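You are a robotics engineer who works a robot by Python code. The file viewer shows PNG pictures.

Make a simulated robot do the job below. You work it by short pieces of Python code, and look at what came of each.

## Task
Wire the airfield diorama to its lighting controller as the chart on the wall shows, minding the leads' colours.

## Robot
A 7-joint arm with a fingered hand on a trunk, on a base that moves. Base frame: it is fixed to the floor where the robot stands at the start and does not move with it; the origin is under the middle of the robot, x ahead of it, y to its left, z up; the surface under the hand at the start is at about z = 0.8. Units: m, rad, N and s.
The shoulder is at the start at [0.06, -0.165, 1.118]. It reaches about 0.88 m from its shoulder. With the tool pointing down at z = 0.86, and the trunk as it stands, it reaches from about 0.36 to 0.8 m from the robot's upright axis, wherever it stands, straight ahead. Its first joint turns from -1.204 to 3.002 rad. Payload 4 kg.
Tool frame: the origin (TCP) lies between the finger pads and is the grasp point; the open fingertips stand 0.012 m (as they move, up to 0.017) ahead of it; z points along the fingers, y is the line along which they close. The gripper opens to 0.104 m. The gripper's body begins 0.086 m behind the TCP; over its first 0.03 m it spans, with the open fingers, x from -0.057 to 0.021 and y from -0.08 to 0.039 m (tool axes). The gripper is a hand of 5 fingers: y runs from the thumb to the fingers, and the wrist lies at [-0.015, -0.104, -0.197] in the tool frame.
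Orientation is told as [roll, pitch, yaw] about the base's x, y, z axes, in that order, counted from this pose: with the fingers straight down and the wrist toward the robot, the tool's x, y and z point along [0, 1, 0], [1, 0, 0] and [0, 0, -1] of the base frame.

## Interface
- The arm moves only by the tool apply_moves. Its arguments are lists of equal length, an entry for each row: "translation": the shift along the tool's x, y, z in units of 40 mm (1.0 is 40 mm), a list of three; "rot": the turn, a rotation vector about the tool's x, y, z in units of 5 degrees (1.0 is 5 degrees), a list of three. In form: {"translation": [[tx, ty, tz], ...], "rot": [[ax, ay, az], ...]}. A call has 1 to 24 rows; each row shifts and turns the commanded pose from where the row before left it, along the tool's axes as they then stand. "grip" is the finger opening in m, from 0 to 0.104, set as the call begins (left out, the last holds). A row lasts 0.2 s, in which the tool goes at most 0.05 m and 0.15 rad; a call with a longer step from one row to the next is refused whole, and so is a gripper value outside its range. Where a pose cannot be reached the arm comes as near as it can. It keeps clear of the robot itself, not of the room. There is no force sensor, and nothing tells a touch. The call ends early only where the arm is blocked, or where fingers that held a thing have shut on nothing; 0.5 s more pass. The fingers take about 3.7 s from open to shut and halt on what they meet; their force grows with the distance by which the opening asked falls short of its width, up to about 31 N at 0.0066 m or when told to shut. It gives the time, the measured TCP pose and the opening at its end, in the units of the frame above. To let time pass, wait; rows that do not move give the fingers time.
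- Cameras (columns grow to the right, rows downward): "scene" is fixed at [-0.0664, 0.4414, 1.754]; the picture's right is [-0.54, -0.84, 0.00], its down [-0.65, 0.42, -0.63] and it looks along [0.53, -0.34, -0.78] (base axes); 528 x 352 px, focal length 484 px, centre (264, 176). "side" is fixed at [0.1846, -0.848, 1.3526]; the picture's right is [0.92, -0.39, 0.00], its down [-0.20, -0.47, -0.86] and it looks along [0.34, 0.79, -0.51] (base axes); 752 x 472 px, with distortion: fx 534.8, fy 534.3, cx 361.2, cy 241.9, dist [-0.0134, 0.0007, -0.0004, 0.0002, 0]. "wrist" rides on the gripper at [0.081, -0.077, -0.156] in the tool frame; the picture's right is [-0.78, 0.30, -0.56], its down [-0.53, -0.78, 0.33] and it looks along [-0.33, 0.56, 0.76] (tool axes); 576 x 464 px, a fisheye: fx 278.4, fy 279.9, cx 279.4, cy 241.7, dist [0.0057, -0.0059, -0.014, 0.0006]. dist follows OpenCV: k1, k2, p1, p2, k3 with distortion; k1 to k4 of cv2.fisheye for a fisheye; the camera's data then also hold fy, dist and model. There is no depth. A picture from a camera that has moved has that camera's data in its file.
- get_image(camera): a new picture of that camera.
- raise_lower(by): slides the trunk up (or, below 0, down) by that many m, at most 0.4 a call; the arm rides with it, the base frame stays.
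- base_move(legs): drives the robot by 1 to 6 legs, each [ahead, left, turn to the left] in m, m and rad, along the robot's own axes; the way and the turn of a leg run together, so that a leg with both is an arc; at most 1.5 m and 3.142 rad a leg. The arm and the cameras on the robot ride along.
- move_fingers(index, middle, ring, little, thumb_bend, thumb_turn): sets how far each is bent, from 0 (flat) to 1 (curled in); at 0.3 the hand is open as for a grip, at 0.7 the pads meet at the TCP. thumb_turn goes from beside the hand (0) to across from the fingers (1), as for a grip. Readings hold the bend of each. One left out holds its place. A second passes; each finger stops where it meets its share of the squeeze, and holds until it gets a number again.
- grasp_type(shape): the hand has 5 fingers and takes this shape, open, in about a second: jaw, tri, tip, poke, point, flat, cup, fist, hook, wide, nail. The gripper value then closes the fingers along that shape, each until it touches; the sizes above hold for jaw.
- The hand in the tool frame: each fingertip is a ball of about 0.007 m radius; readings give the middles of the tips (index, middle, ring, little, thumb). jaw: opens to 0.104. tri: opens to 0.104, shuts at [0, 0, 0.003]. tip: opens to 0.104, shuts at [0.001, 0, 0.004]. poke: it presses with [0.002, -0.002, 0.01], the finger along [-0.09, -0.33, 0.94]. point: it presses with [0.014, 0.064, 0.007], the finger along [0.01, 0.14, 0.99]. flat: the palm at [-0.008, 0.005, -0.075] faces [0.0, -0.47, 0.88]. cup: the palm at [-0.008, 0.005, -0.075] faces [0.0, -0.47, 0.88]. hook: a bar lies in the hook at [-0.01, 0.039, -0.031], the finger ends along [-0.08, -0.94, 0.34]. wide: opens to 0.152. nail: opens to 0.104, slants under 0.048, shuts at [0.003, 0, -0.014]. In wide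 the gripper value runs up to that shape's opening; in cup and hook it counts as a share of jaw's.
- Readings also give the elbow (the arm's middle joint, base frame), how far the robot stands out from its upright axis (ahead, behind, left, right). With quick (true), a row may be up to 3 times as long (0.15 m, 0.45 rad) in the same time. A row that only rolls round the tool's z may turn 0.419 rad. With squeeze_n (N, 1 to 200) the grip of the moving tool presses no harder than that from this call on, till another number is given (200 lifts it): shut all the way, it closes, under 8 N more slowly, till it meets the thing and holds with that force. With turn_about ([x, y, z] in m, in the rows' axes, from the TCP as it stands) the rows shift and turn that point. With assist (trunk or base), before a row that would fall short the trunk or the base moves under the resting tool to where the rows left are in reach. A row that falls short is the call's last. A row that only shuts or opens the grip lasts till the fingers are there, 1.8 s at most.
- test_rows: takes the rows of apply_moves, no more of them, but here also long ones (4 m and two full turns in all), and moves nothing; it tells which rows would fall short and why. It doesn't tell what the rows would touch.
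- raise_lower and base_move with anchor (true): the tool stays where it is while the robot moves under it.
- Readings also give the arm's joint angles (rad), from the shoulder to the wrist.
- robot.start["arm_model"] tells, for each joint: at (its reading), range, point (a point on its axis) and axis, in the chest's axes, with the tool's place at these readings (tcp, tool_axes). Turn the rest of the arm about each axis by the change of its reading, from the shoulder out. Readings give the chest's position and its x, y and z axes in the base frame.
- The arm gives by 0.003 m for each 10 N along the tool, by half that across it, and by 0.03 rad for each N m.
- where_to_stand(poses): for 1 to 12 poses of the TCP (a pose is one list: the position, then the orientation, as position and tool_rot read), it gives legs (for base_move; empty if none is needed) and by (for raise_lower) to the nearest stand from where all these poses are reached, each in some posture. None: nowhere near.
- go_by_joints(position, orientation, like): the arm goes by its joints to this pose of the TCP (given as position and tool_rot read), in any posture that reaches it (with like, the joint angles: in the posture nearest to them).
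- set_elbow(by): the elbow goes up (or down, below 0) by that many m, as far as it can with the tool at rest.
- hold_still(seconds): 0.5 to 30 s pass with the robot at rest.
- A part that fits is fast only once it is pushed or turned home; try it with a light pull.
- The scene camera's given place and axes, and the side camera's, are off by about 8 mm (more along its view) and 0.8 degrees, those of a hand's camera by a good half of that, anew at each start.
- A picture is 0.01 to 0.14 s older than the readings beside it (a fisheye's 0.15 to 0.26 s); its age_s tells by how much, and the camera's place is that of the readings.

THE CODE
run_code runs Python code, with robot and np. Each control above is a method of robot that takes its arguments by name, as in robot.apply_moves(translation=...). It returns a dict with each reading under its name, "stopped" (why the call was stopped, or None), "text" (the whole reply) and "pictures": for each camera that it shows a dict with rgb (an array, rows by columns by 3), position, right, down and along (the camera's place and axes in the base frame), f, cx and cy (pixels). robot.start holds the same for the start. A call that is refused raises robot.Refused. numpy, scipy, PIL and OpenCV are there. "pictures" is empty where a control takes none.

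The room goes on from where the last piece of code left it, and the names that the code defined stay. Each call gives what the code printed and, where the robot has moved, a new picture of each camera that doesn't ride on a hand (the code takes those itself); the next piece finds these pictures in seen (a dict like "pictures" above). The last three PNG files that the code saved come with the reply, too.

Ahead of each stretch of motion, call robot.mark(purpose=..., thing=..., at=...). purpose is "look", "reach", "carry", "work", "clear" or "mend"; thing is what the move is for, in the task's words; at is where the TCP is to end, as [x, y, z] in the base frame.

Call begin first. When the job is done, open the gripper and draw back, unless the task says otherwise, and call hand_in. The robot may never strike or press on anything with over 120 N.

Request:
begin()

```text
The code runs in /workdir/runs/start0.
t: 0.0
position: [0.516, 0.0789, 1.161]
tool_rot: [0.003, 0.002, -0.001]
grip_width: 0.1039
shape: jaw
bend: [0.3, 0.3, 0.3, 0.3, 0.3, 0.97]
fingertips: [[0.0068, 0.0579, 0.0025], [-0.0108, 0.0586, 0.0039], [-0.0278, 0.0587, 0.0], [-0.0433, 0.0564, -0.0186], [-0.0002, -0.0592, 0.0025]]
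joint angles: [1.894, 0.239, -1.216, 1.632, -1.881, 1.852, -1.85]
elbow: [0.3735, -0.2244, 1.2324]
trunk travel left (down, up): [-0.613, 0.297]
robot x, y, heading: [-0.0001, -0.0018, -0.002]
stands out: [0.592, 0.24, 0.24, 0.297]
chest position: [0.0046, -0.0016, 1.1189]
chest axes: [[1.0, 0.0, -0.0028], [0.0, 1.0, 0.0012], [0.0028, -0.0012, 1.0]]
at 0 s; pictures: scene, side
```

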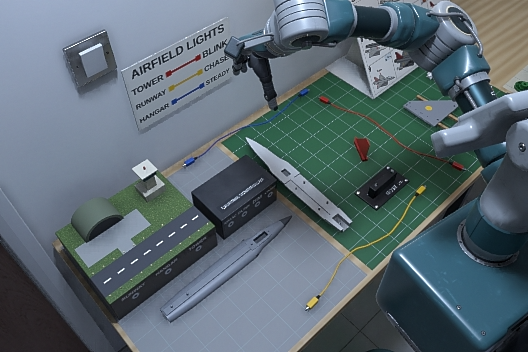

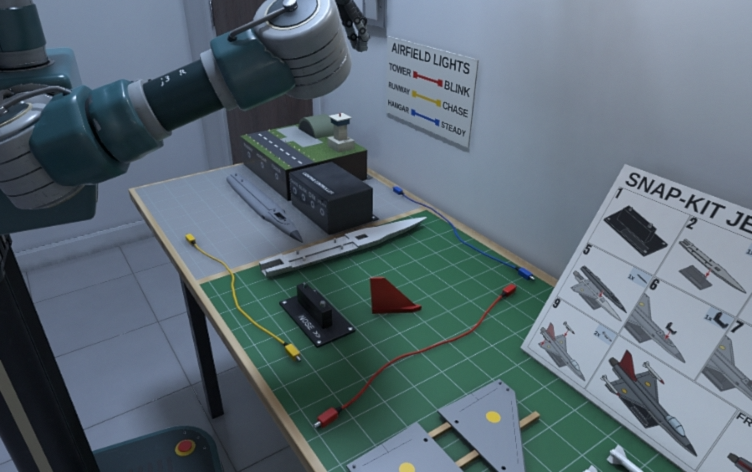

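```python
from PIL import Image
import cv2, json
print({k:v for k,v in robot.start.items() if k not in ('pictures','text')})
P={}
for c in ('scene','side','wrist'):
    r=robot.get_image(camera=c)
    p=r['pictures'][c]; P[c]=p
    print(c,{k:v for k,v in p.items() if k!='rgb'})
    im=Image.fromarray(p['rgb']); im.save(f'{c}0.png')
for c in ('scene','side','wrist'):
    im=Image.fromarray(P[c]['rgb']); im.resize((im.width*3,im.height*3),Image.LANCZOS).save(f'{c}0x3.png')
```

```text
{'stopped': None, 't': 0.0, 'position': [0.516, 0.0789, 1.161], 'tool_rot': [0.003, 0.002, -0.001], 'grip_width': 0.1039, 'shape': 'jaw', 'bend': [0.3, 0.3, 0.3, 0.3, 0.3, 0.97], 'fingertips': [[0.0068, 0.0579, 0.0025], [-0.0108, 0.0586, 0.0039], [-0.0278, 0.0587, 0.0], [-0.0433, 0.0564, -0.0186], [-0.0002, -0.0592, 0.0025]], 'joint angles': [1.894, 0.239, -1.216, 1.632, -1.881, 1.852, -1.85], 'elbow': [0.3735, -0.2244, 1.2324], 'trunk travel left (down, up)': [-0.613, 0.297], 'robot x, y, heading': [-0.0001, -0.0018, -0.002], 'stands out': [0.592, 0.24, 0.24, 0.297], 'chest position': [0.0046, -0.0016, 1.1189], 'chest axes': [[1.0, 0.0, -0.0028], [0.0, 1.0, 0.0012], [0.0028, -0.0012, 1.0]], 'arm_model': {'at': [1.89351, 0.23841, -1.21597, 1.63136, -1.88164, 1.85162, -1.84935], 'range': [[-1.15192, 2.96706], [-0.40143, 2.56563], [-2.56563, 2.56563], [0.03491, 2.51327], [-2.86234, 2.86234], [-2.00713, 2.00713], [-3.00197, 3.00197]], 'point': [[0.0568, -0.0937, 0.0002], [0.0568, -0.1637, 0.0003], [0.1508, -0.1878, 0.032], [0.3719, -0.2257, 0.114], [0.3947, -0.1346, 0.1595], [0.4041, 0.0665, 0.2421], [0.4374, 0.0664, 0.1983]], 'axis': [[0.0, -1.0, 0.0012], [0.3198, -0.0011, -0.9475], [0.9207, -0.2359, 0.311], [-0.3776, -0.3366, 0.8626], [0.0428, 0.9243, 0.3793], [-0.7652, 0.2745, -0.5824], [0.6054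, -0.0012, -0.7959]], 'slides': [False, False, False, False, False, False, False], 'tcp': [0.5094, 0.0812, 0.0453], 'tool_axes': [[0.0003, 1.0, -0.0012], [1.0, -0.0003, 0.0045], [0.0045, -0.0012, -1.0]]}}
scene {'position': array([-0.0664,  0.4414,  1.754 ]), 'right': array([-0.5412, -0.8409,  0.    ]), 'down': array([-0.653 ,  0.4202, -0.63  ]), 'along': array([ 0.5298, -0.3409, -0.7766]), 'f': 483.6, 'cx': 264.0, 'cy': 176.0, 'age_s': 0.017}
side {'position': array([ 0.1846, -0.848 ,  1.3526]), 'right': array([ 0.919 , -0.3942,  0.    ]), 'down': array([-0.2028, -0.4728, -0.8575]), 'along': array([ 0.338 ,  0.7881, -0.5144]), 'f': 534.8, 'cx': 361.2, 'cy': 241.9, 'fy': 534.3, 'dist': array([-0.0134,  0.0007, -0.0004,  0.0002,  0.    ]), 'model': 'radial', 'age_s': 0.019}
wrist {'position': array([0.4389, 0.1596, 1.3172]), 'right': array([ 0.296 , -0.7772,  0.5553]), 'down': array([-0.7776, -0.5337, -0.3324]), 'along': array([ 0.5547, -0.3333, -0.7623]), 'f': 278.4, 'cx': 279.4, 'cy': 241.7, 'fy': 279.9, 'dist': array([ 0.0057, -0.0059, -0.014 ,  0.0006]), 'model': 'fisheye', 'age_s': 0.168}
at 0 s; pictures: wrist0.png, scene0x3.png, wrist0x3.png
```

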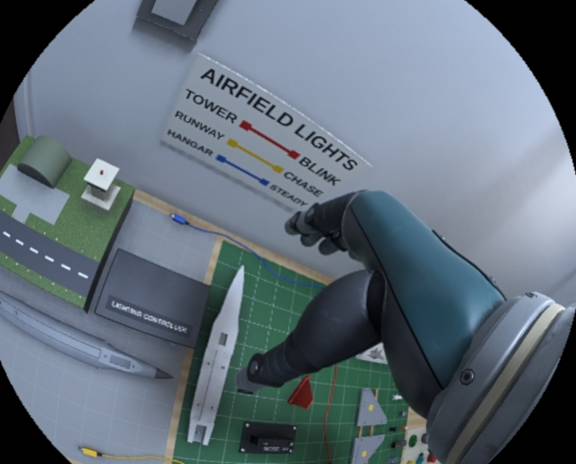

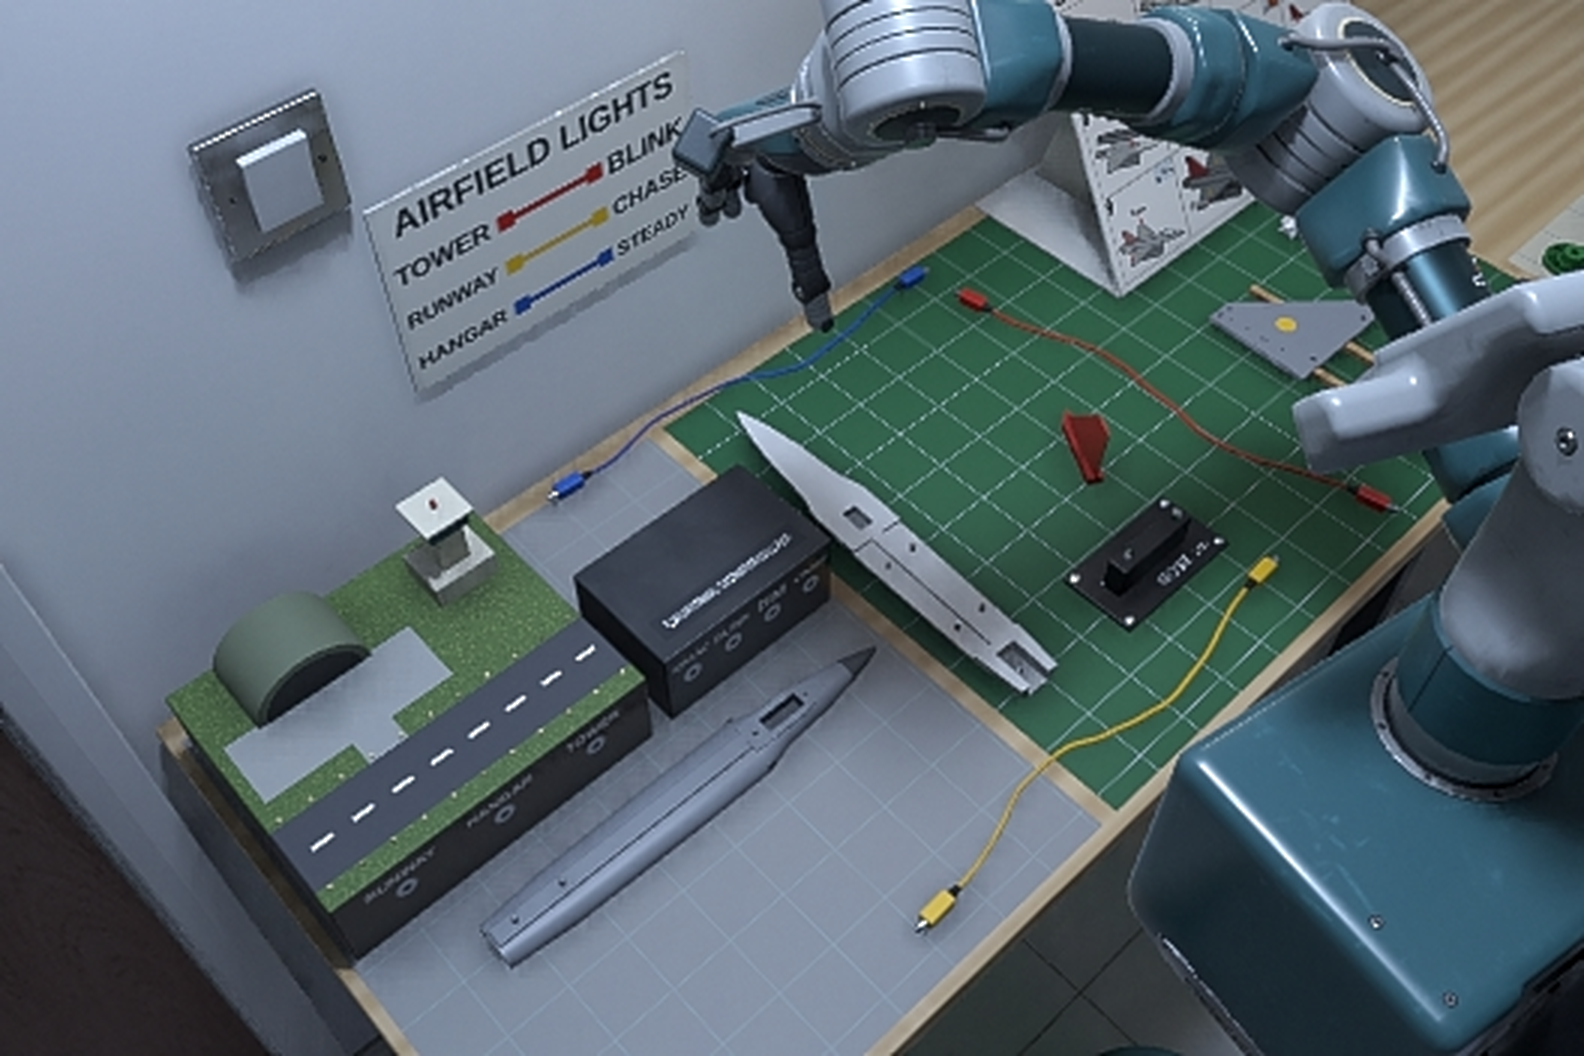

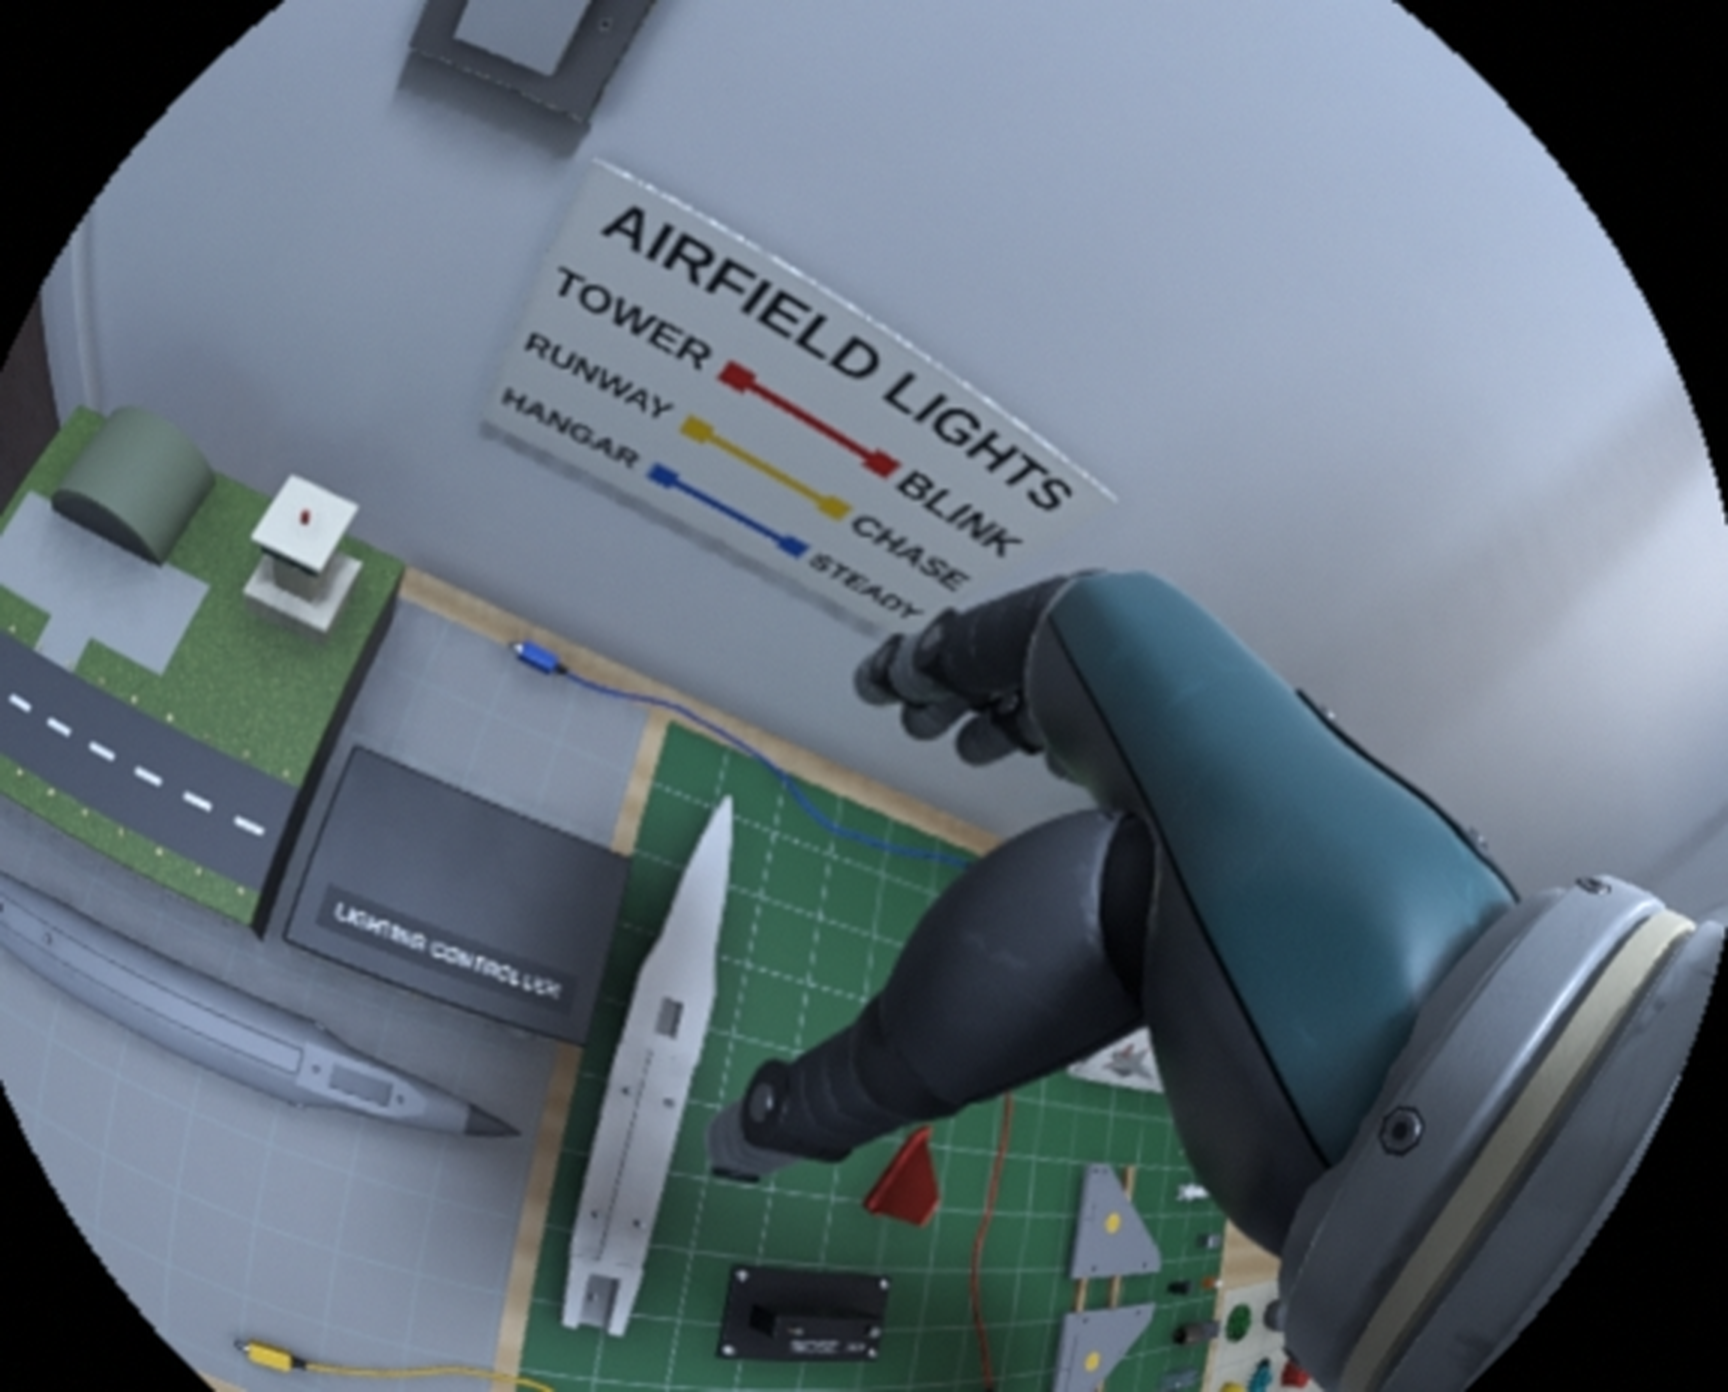

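View /workdir/runs/start0/side0x3.png

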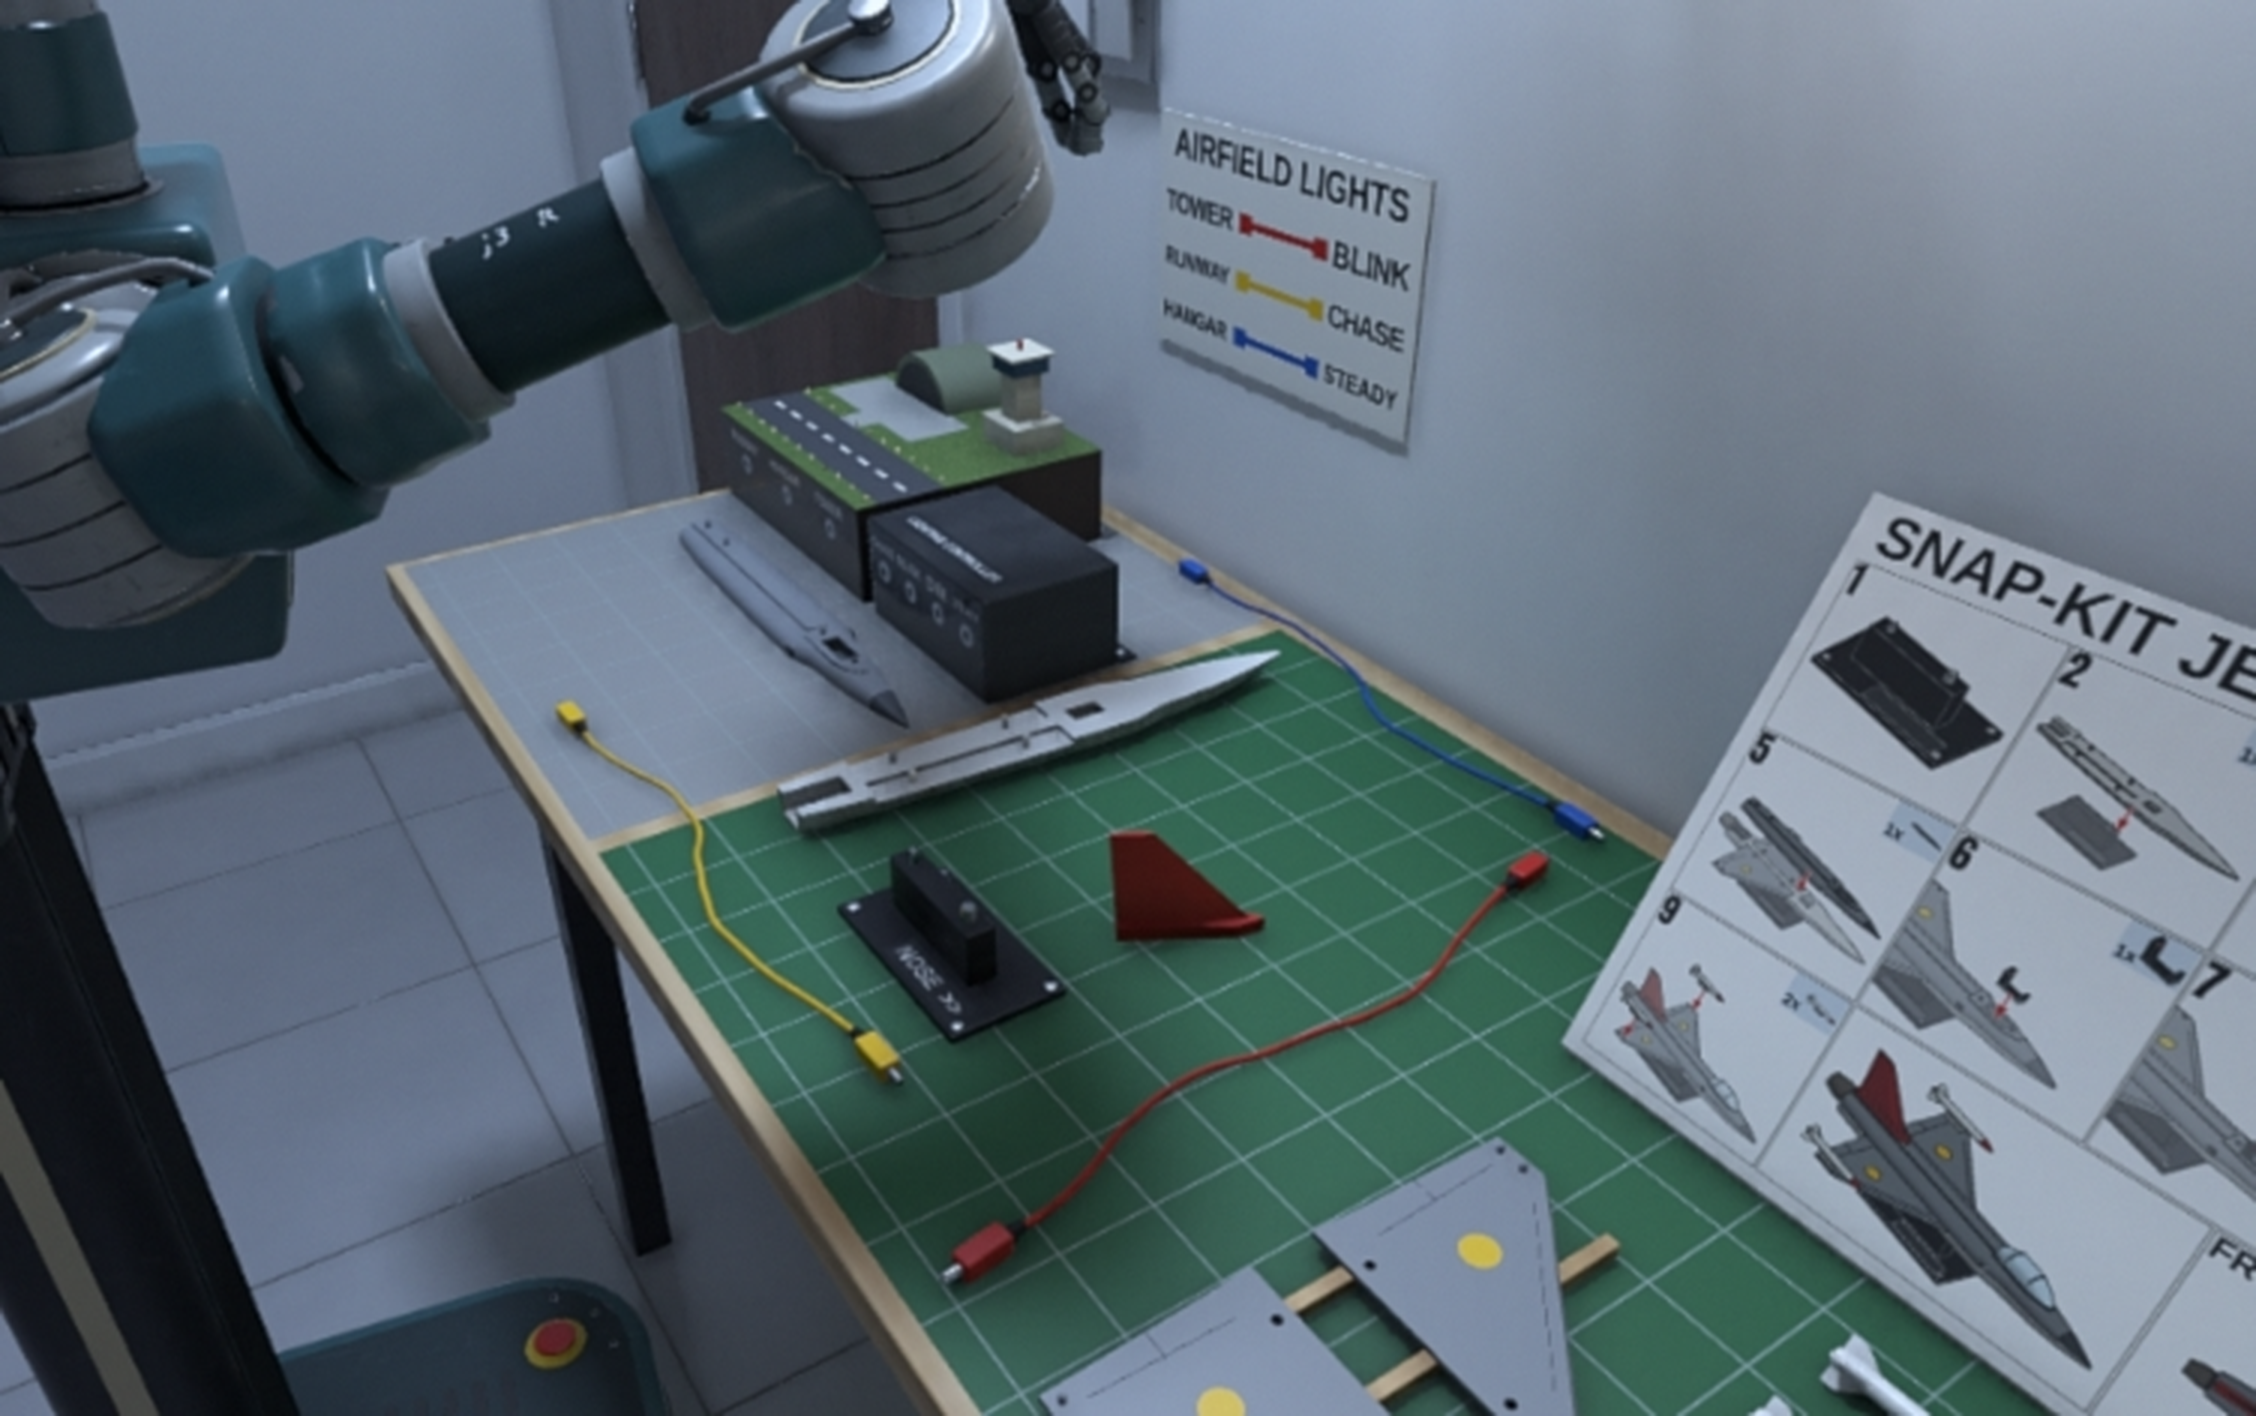

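```python
lib = r'''
import numpy as np, cv2
from PIL import Image, ImageDraw
from scipy.spatial.transform import Rotation as Rot
from scipy.optimize import least_squares
def camR(p):
    R=np.array([p['right'],p['down'],p['along']],float)
    u,s,vt=np.linalg.svd(R); return u@vt
def proj(p,X):
    X=np.atleast_2d(np.array(X,float))
    c=(X-np.array(p['position']))@camR(p).T
    f=p['f']; fy=p.get('fy',f); m=p.get('model')
    if m=='fisheye':
        r=np.hypot(c[:,0],c[:,1])+1e-12; th=np.arctan2(r,c[:,2]); k=p['dist']
        td=th*(1+k[0]*th**2+k[1]*th**4+k[2]*th**6+k[3]*th**8)
        x=td*c[:,0]/r; y=td*c[:,1]/r
    else:
        x=c[:,0]/c[:,2]; y=c[:,1]/c[:,2]
        if m=='radial':
            k1,k2,p1,p2,k3=p['dist']; r2=x*x+y*y; g=1+k1*r2+k2*r2**2+k3*r2**3
            x,y=x*g+2*p1*x*y+p2*(r2+2*x*x), y*g+p1*(r2+2*y*y)+2*p2*x*y
    return np.stack([f*x+p['cx'],fy*y+p['cy']],1)
def ray(p,uv):
    f=p['f']; fy=p.get('fy',f); m=p.get('model')
    x=(uv[0]-p['cx'])/f; y=(uv[1]-p['cy'])/fy
    if m=='fisheye':
        td=np.hypot(x,y)+1e-12; th=td; k=p['dist']
        for i in range(30):
            th=th-(th*(1+k[0]*th**2+k[1]*th**4+k[2]*th**6+k[3]*th**8)-td)/(1+3*k[0]*th**2+5*k[1]*th**4+7*k[2]*th**6+9*k[3]*th**8)
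        d=np.array([np.sin(th)*x/td,np.sin(th)*y/td,np.cos(th)])
    else:
        if m=='radial':
            x0,y0=x,y; k1,k2,p1,p2,k3=p['dist']
            for i in range(20):
                r2=x*x+y*y; g=1+k1*r2+k2*r2**2+k3*r2**3
                x,y=(x0-2*p1*x*y-p2*(r2+2*x*x))/g,(y0-p1*(r2+2*y*y)-2*p2*x*y)/g
        d=np.array([x,y,1.]); d/=np.linalg.norm(d)
    return np.array(p['position'],float), camR(p).T@d
def onplane(p,uv,val,ax=2):
    o,d=ray(p,uv); return o+d*(val-o[ax])/d[ax]
def tri(obs):
    A=np.zeros((3,3)); b=np.zeros(3); L=[]
    for p,uv in obs:
        o,d=ray(p,uv); M=np.eye(3)-np.outer(d,d); A+=M; b+=M@o; L.append((o,M))
    X=np.linalg.solve(A,b)
    return X,[float(np.linalg.norm(M@(X-o))) for o,M in L]
def crop(p,box,s,name=None,pts=None,gain=1.0,step=10,gamma=1.0,ticks=True):
    # pixel coordinates: pixel centres at integers
    x0,y0,x1,y1=[int(v) for v in box]
    rgb=p['rgb'] if isinstance(p,dict) else p
    a=(np.clip((rgb/255.*gain),0,1)**gamma*255).astype(np.uint8)
    im=Image.fromarray(a).crop((x0,y0,x1,y1)).resize(((x1-x0)*s,(y1-y0)*s),Image.BICUBIC)
    d=ImageDraw.Draw(im)
    if ticks:
        for x in range((x0+step-1)//step*step,x1,step):
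            X=(x-x0+.5)*s; d.line([X,0,X,8],fill=(255,255,0)); d.text((X+2,8),str(x),fill=(255,255,0))
            for y in range((y0+step-1)//step*step,y1,step):
                Y=(y-y0+.5)*s; d.ellipse([X-1,Y-1,X+1,Y+1],fill=(255,255,0))
        for y in range((y0+step-1)//step*step,y1,step):
            Y=(y-y0+.5)*s; d.line([0,Y,8,Y],fill=(255,255,0)); d.text((10,Y-5),str(y),fill=(255,255,0))
    if pts is not None:
        for u,v in pts:
            X=(u-x0+.5)*s; Y=(v-y0+.5)*s; d.line([X-4,Y,X+4,Y],fill=(255,0,255)); d.line([X,Y-4,X,Y+4],fill=(255,0,255))
    if name: im.save(name)
    return im
def sheet(ims,name,cols=2):
    w=max(i.width for i in ims); h=max(i.height for i in ims); rows=(len(ims)+cols-1)//cols
    S=Image.new('RGB',(w*cols,h*rows))
    for k,i in enumerate(ims): S.paste(i,((k%cols)*w,(k//cols)*h))
    S.save(name)
R0=np.array([[0,1,0],[1,0,0],[0,0,-1.]]).T
def rpy2R(r): return Rot.from_euler('xyz',r).as_matrix()@R0
def R2rpy(R): return Rot.from_matrix(R@R0.T).as_euler('xyz')
np.set_printoptions(precision=4,suppress=True,linewidth=160)
'''
open('lib.py','w').write(lib); exec(lib)
# average several frames
def avg(c,n=8):
    ps=[robot.get_image(camera=c)['pictures'][c] for i in range(n)]
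    p=dict(ps[-1]); p['rgb']=np.mean([q['rgb'].astype(float) for q in ps],0); p['sd']=np.std([q['rgb'].astype(float) for q in ps],0).mean()
    return p
A0={c:avg(c) for c in ('scene','side','wrist')}
print([A0[c]['sd'] for c in A0])
crop(A0['scene'],(205,175,295,245),14,'a.png',gain=1.8)
crop(A0['scene'],(105,220,225,330),11,'b.png',gain=1.8)
crop(A0['side'],(235,125,345,240),11,'c.png',gain=1.8)
```

```text
[np.float64(0.690337363971726), np.float64(0.6902718754196163), np.float64(5.742795628520902)]
at 0 s; pictures: a.png, b.png, c.png
```

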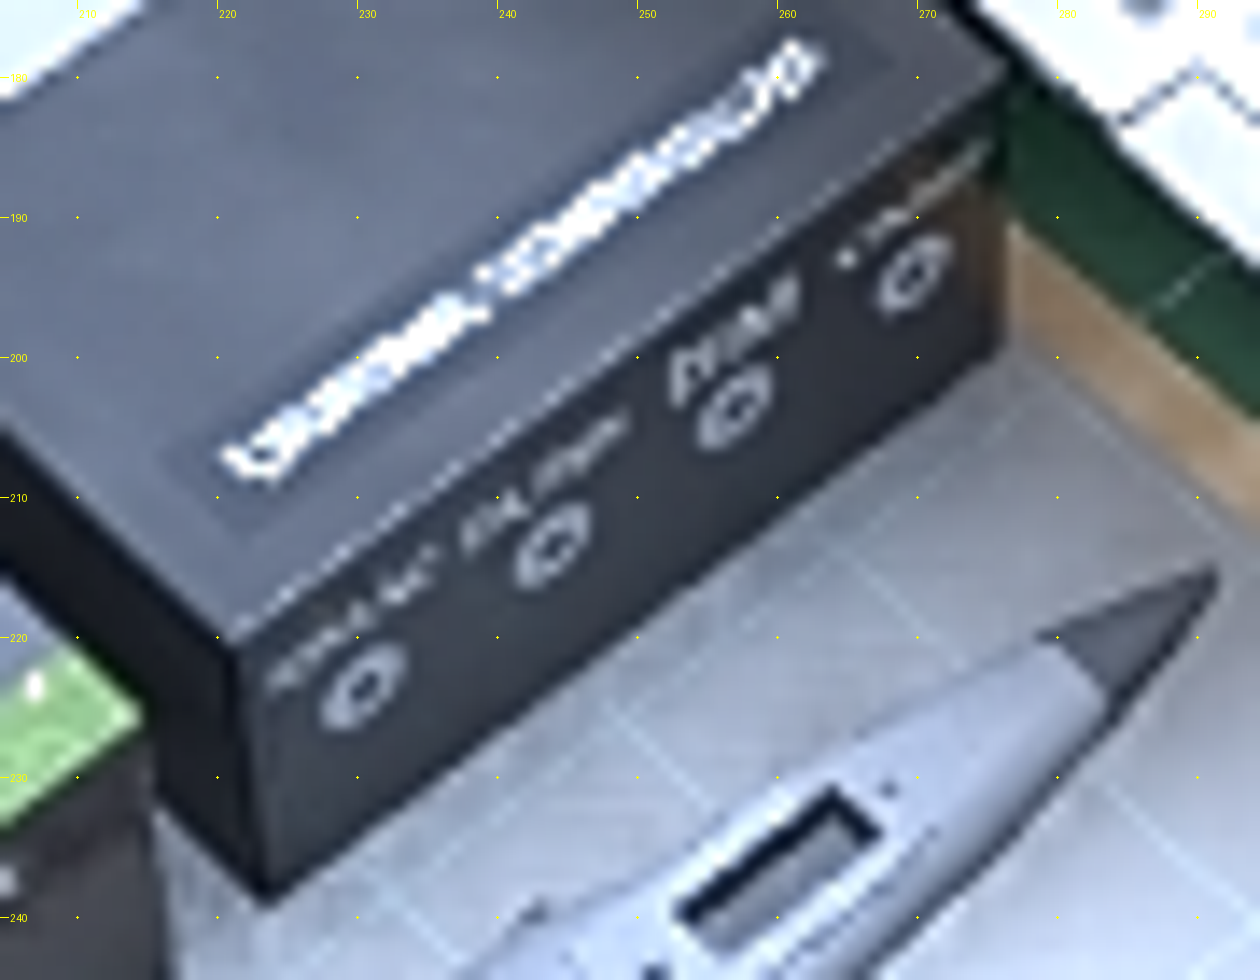

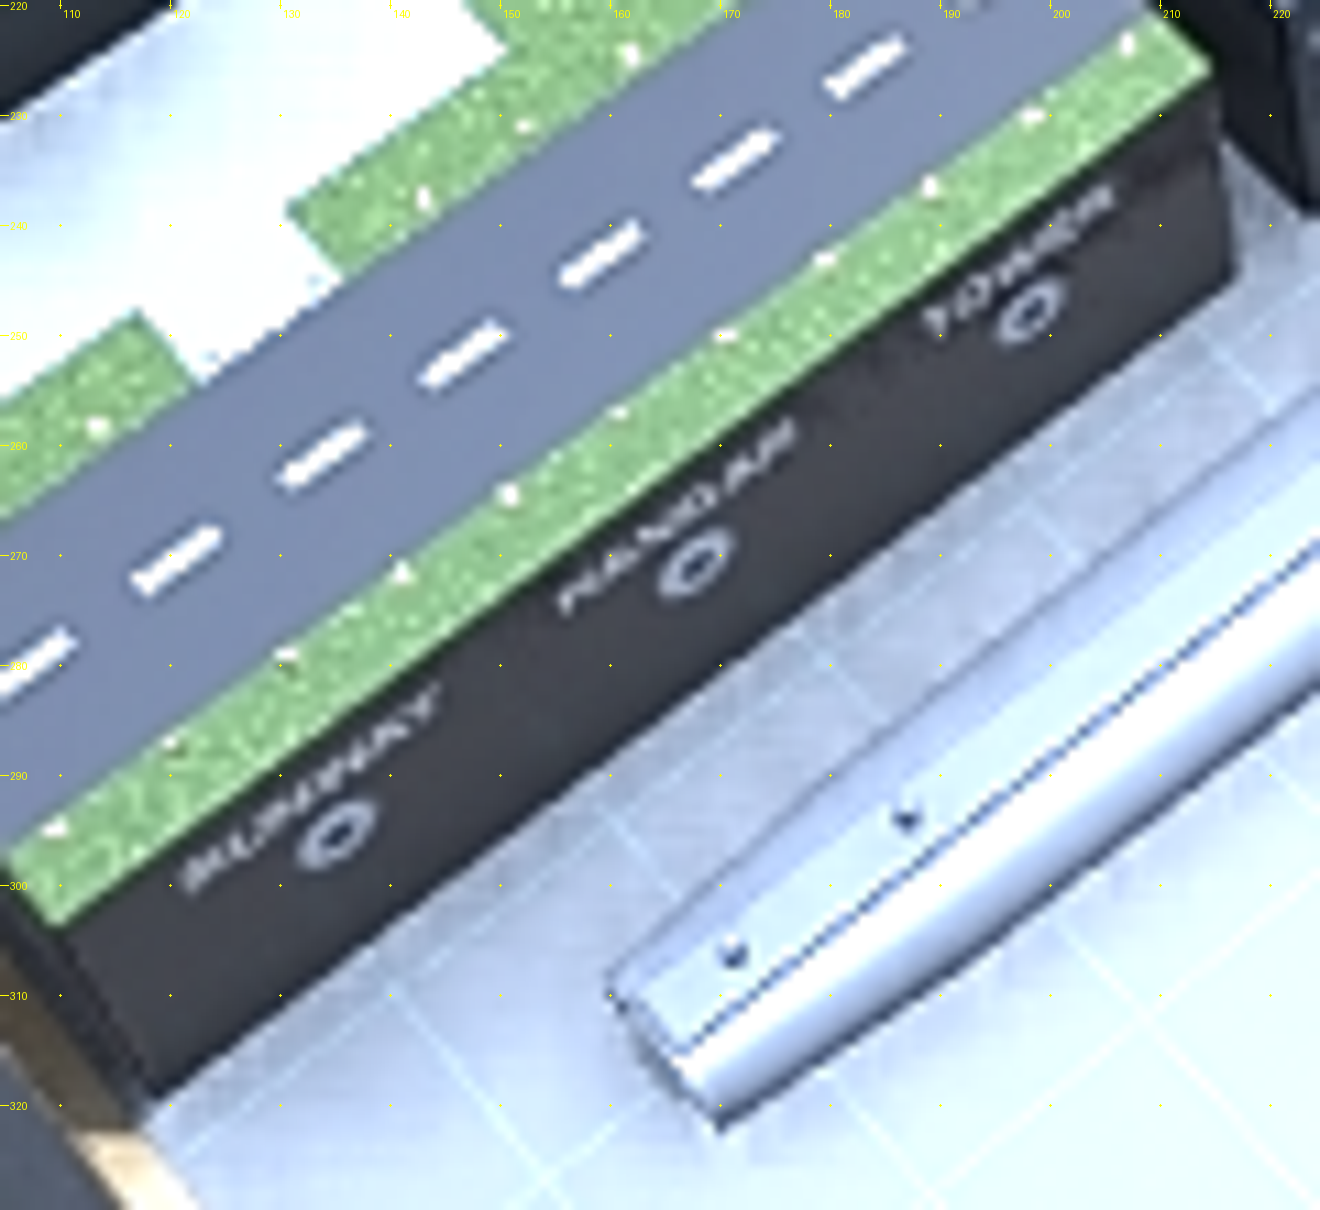

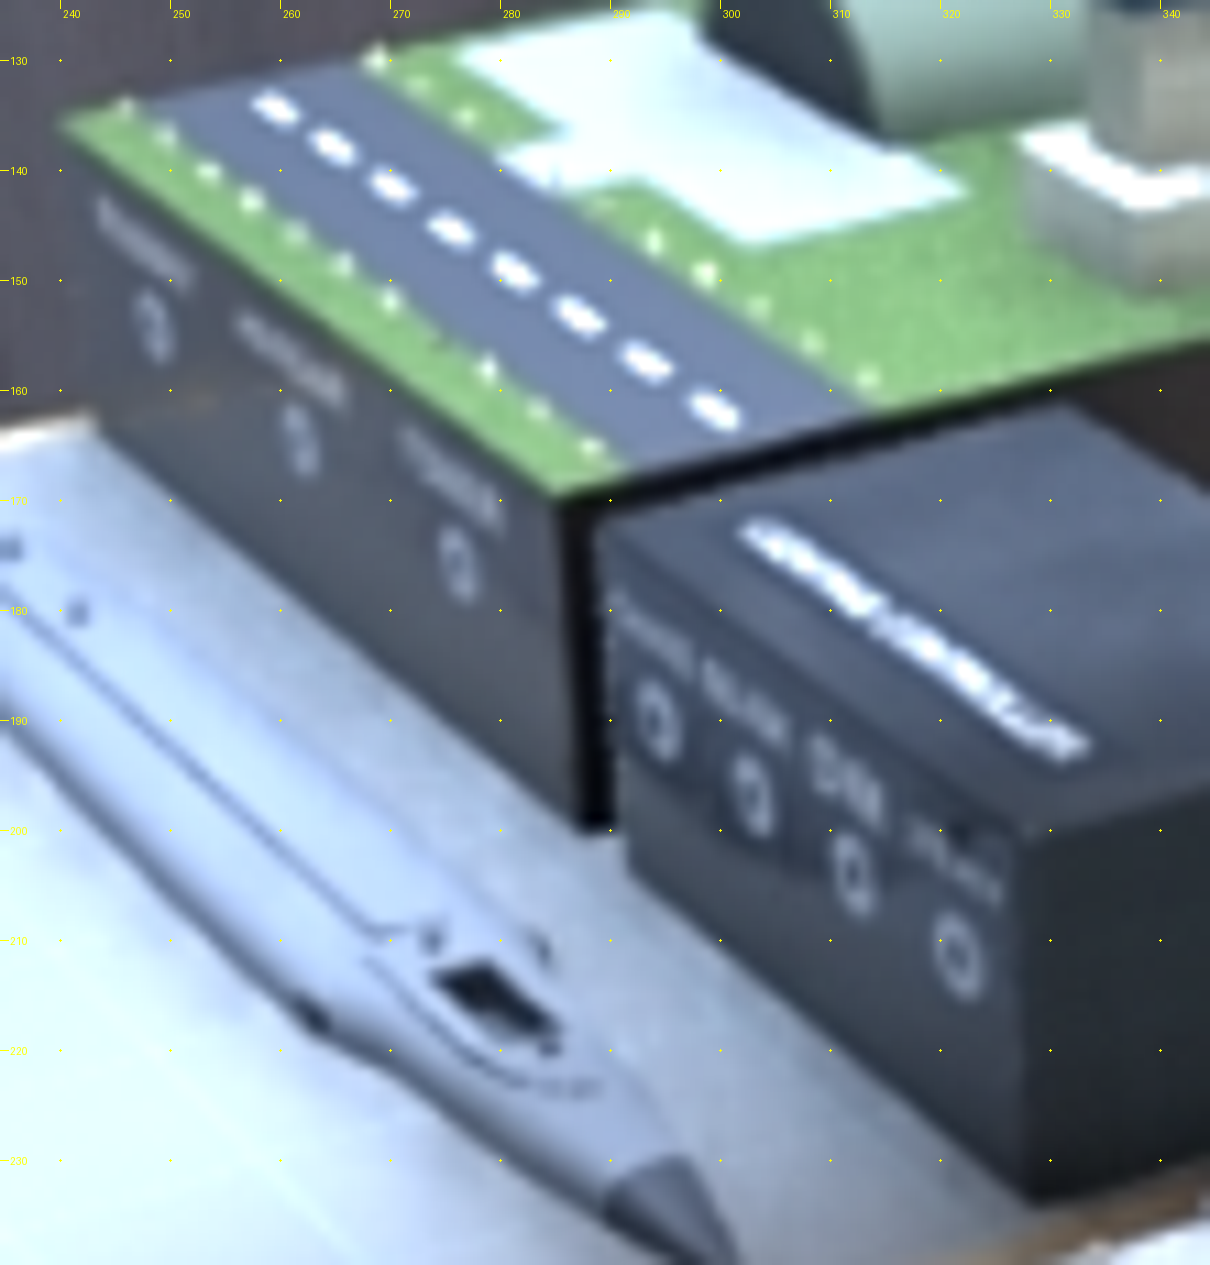

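```python
S,D,W=A0['scene'],A0['side'],A0['wrist']
socks={'RUNWAY':((135.1,295.3),(248.5,154.2)),'HANGAR':((167.8,270.7),(261.8,164.6)),'TOWER':((198.1,247.9),(276.2,175.9)),
'CHASE':((230.4,223.5),(294.3,190.0)),'BLINK':((243.9,213.4),(303.0,196.8)),'DIM':((256.9,203.6),(312.1,204.0)),'STEADY':((269.7,194.0),(321.6,211.4))}
for k,(a,b) in socks.items(): print(k,*tri([(S,a),(D,b)]))
pl={'y1':((312,302),(190,238)),'y2':((421,190),(292,351)),'r1':((457,165),(327,416)),'r2':((324,99),(509,290)),'b1':((189,161),(397,190)),'b2':((304,92),(525,273))}
for k,(a,b) in pl.items(): print(k,*tri([(S,a),(D,b)]))
sheet([crop(S,(a[0]-15,a[1]-15,a[0]+15,a[1]+15),16,step=5,gain=1.2) for a,b in pl.values()],'a.png',3)
sheet([crop(D,(b[0]-20,b[1]-20,b[0]+20,b[1]+20),12,step=5,gain=1.3) for a,b in pl.values()],'b.png',3)
sheet([crop(W,(b[0]-20,b[1]-20,b[0]+20,b[1]+20),14,step=5,gain=1.2) for b in [(179,219),(90,450)]],'c.png',2)
```

```text
RUNWAY [0.4263 0.4286 0.8517] [0.0034001434598908854, 0.003400143459890963]
HANGAR [0.4406 0.3499 0.8515] [0.0034474816645323893, 0.00344748166453242]
TOWER [0.4548 0.2717 0.8514] [0.0035394157574686336, 0.0035394157574688443]
CHASE [0.4709 0.1823 0.8517] [0.00370286524842396, 0.0037028652484237994]
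BLINK [0.478  0.1429 0.8516] [0.0036721029240500015, 0.003672102924050018]
DIM [0.4852 0.1037 0.8513] [0.003770884922356336, 0.0037708849223564113]
STEADY [0.492  0.0642 0.8517] [0.003814676771232004, 0.0038146767712320165]
y1 [0.2356 0.1267 0.8141] [0.0035312532452104464, 0.003531253245210464]
y2 [ 0.326  -0.2685  0.8156] [0.0031093759095646963, 0.00310937590956465]
r1 [ 0.333  -0.4016  0.8164] [0.004532347531170583, 0.004532347531170469]
r2 [ 0.7132 -0.2666  0.8153] [0.005329548857042413, 0.00532954885704261]
b1 [0.7142 0.1651 0.8147] [0.004660132041413961, 0.004660132041413721]
b2 [ 0.7696 -0.2362  0.8155] [0.004402556222516018, 0.004402556222515842]
at 0 s; pictures: a.png, b.png, c.png
```

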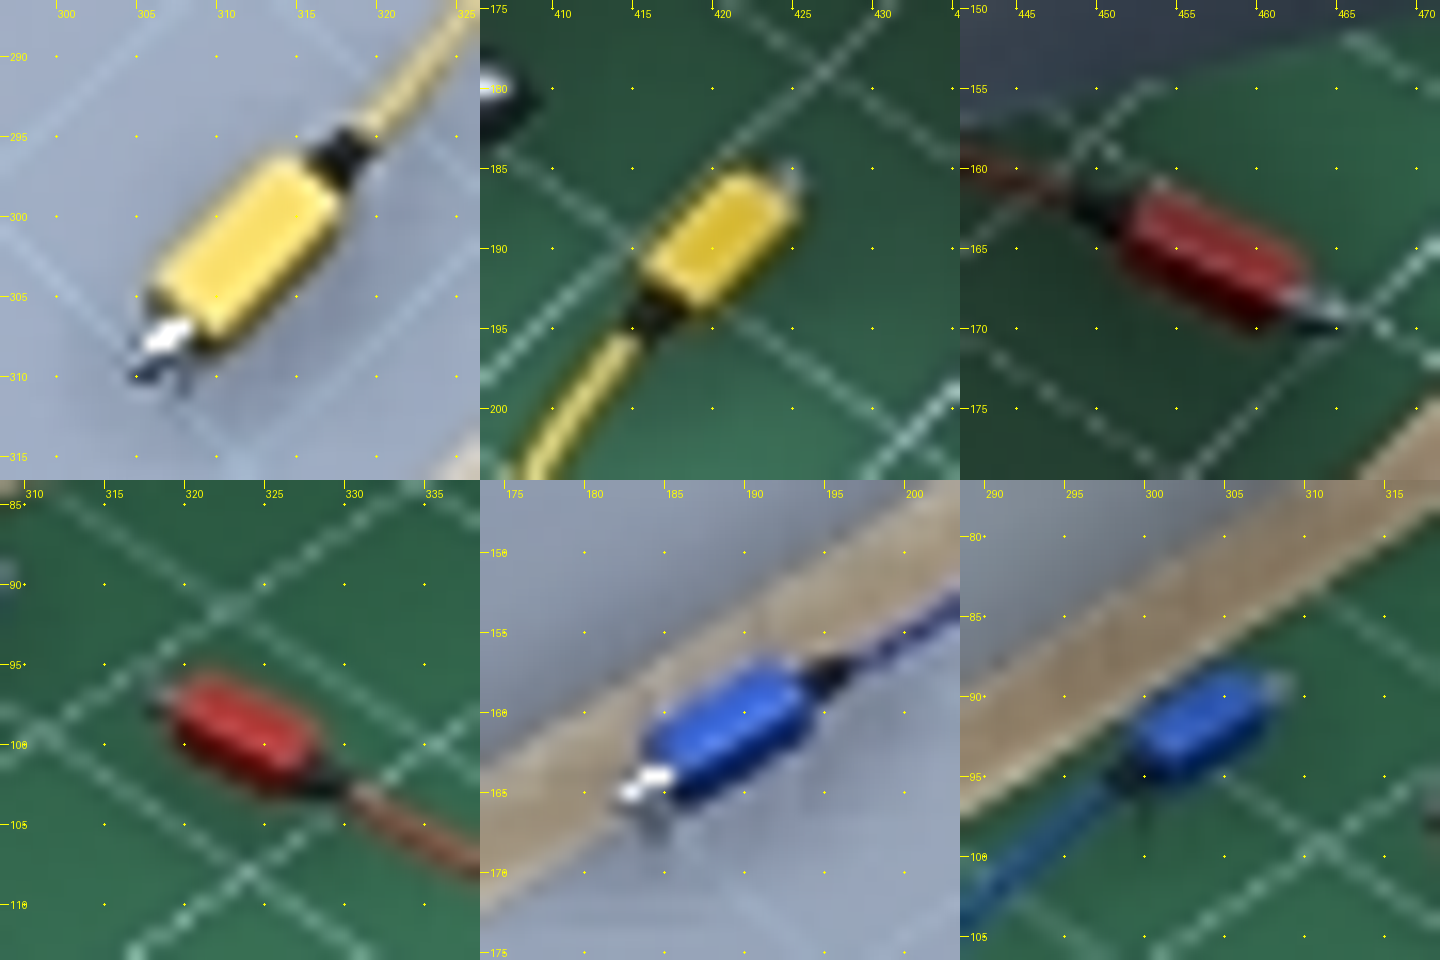

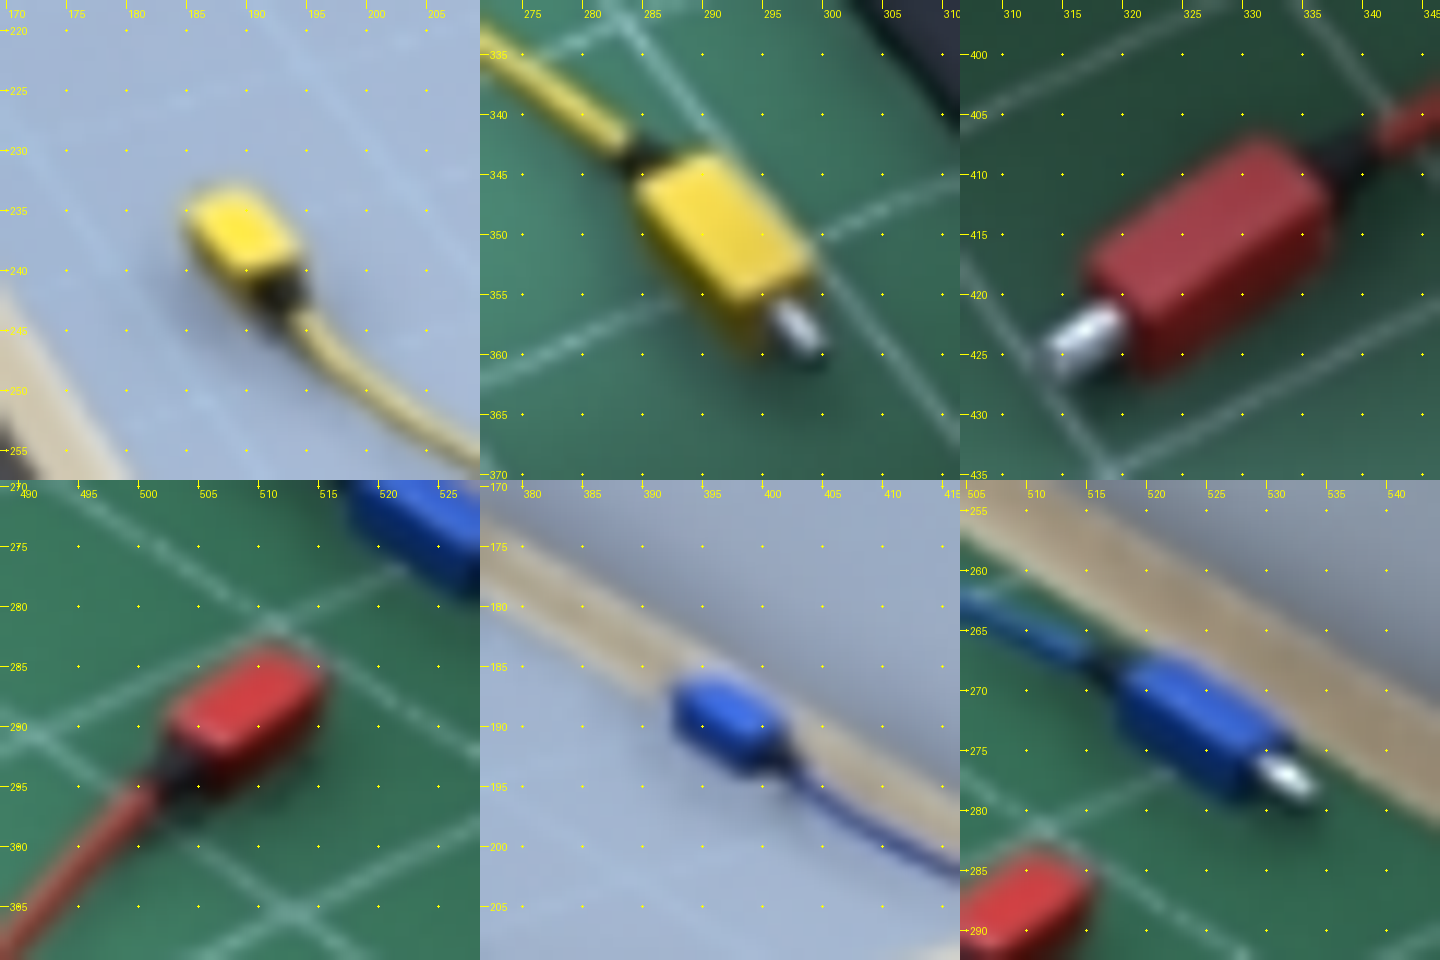

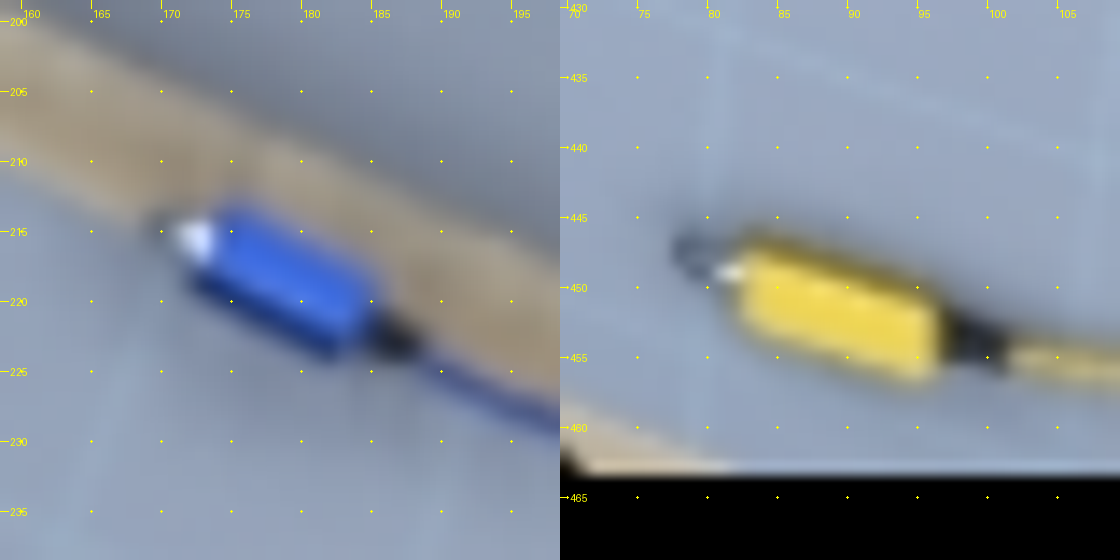

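```python
def ortho(p,z,xr=(0.1,0.9),yr=(-0.6,0.6),res=0.001,grid=True,gain=1.2):
    xs=np.arange(xr[1],xr[0],-res); ys=np.arange(yr[1],yr[0],-res)
    Y,X=np.meshgrid(ys,xs); uv=proj(p,np.stack([X.ravel(),Y.ravel(),np.full(X.size,z)],1)).astype(np.float32)
    im=cv2.remap(np.clip(p['rgb']*gain,0,255).astype(np.uint8),uv[:,0].reshape(X.shape),uv[:,1].reshape(X.shape),cv2.INTER_CUBIC)
    im=Image.fromarray(im); d=ImageDraw.Draw(im)
    if grid:
        st=0.1 if res>=0.001 else (0.05 if res>=0.0004 else 0.01)
        for x in np.arange(np.ceil(xr[0]/st)*st,xr[1],st):
            d.text((2,(xr[1]-x)/res),f'{x:.2f}',fill=(255,255,0))
            for y in np.arange(np.ceil(yr[0]/st)*st,yr[1],st):
                u,v=(yr[1]-y)/res,(xr[1]-x)/res; d.line([u-3,v,u+3,v],fill=(255,0,255)); d.line([u,v-3,u,v+3],fill=(255,0,255))
        for y in np.arange(np.ceil(yr[0]/st)*st,yr[1],st): d.text(((yr[1]-y)/res,2),f'{y:.2f}',fill=(255,255,0))
    return im
ortho(S,0.807).save('a.png'); ortho(D,0.807).save('b.png'); ortho(W,0.807).save('c.png')
```

```text
at 0 s; pictures: a.png, b.png, c.png
```

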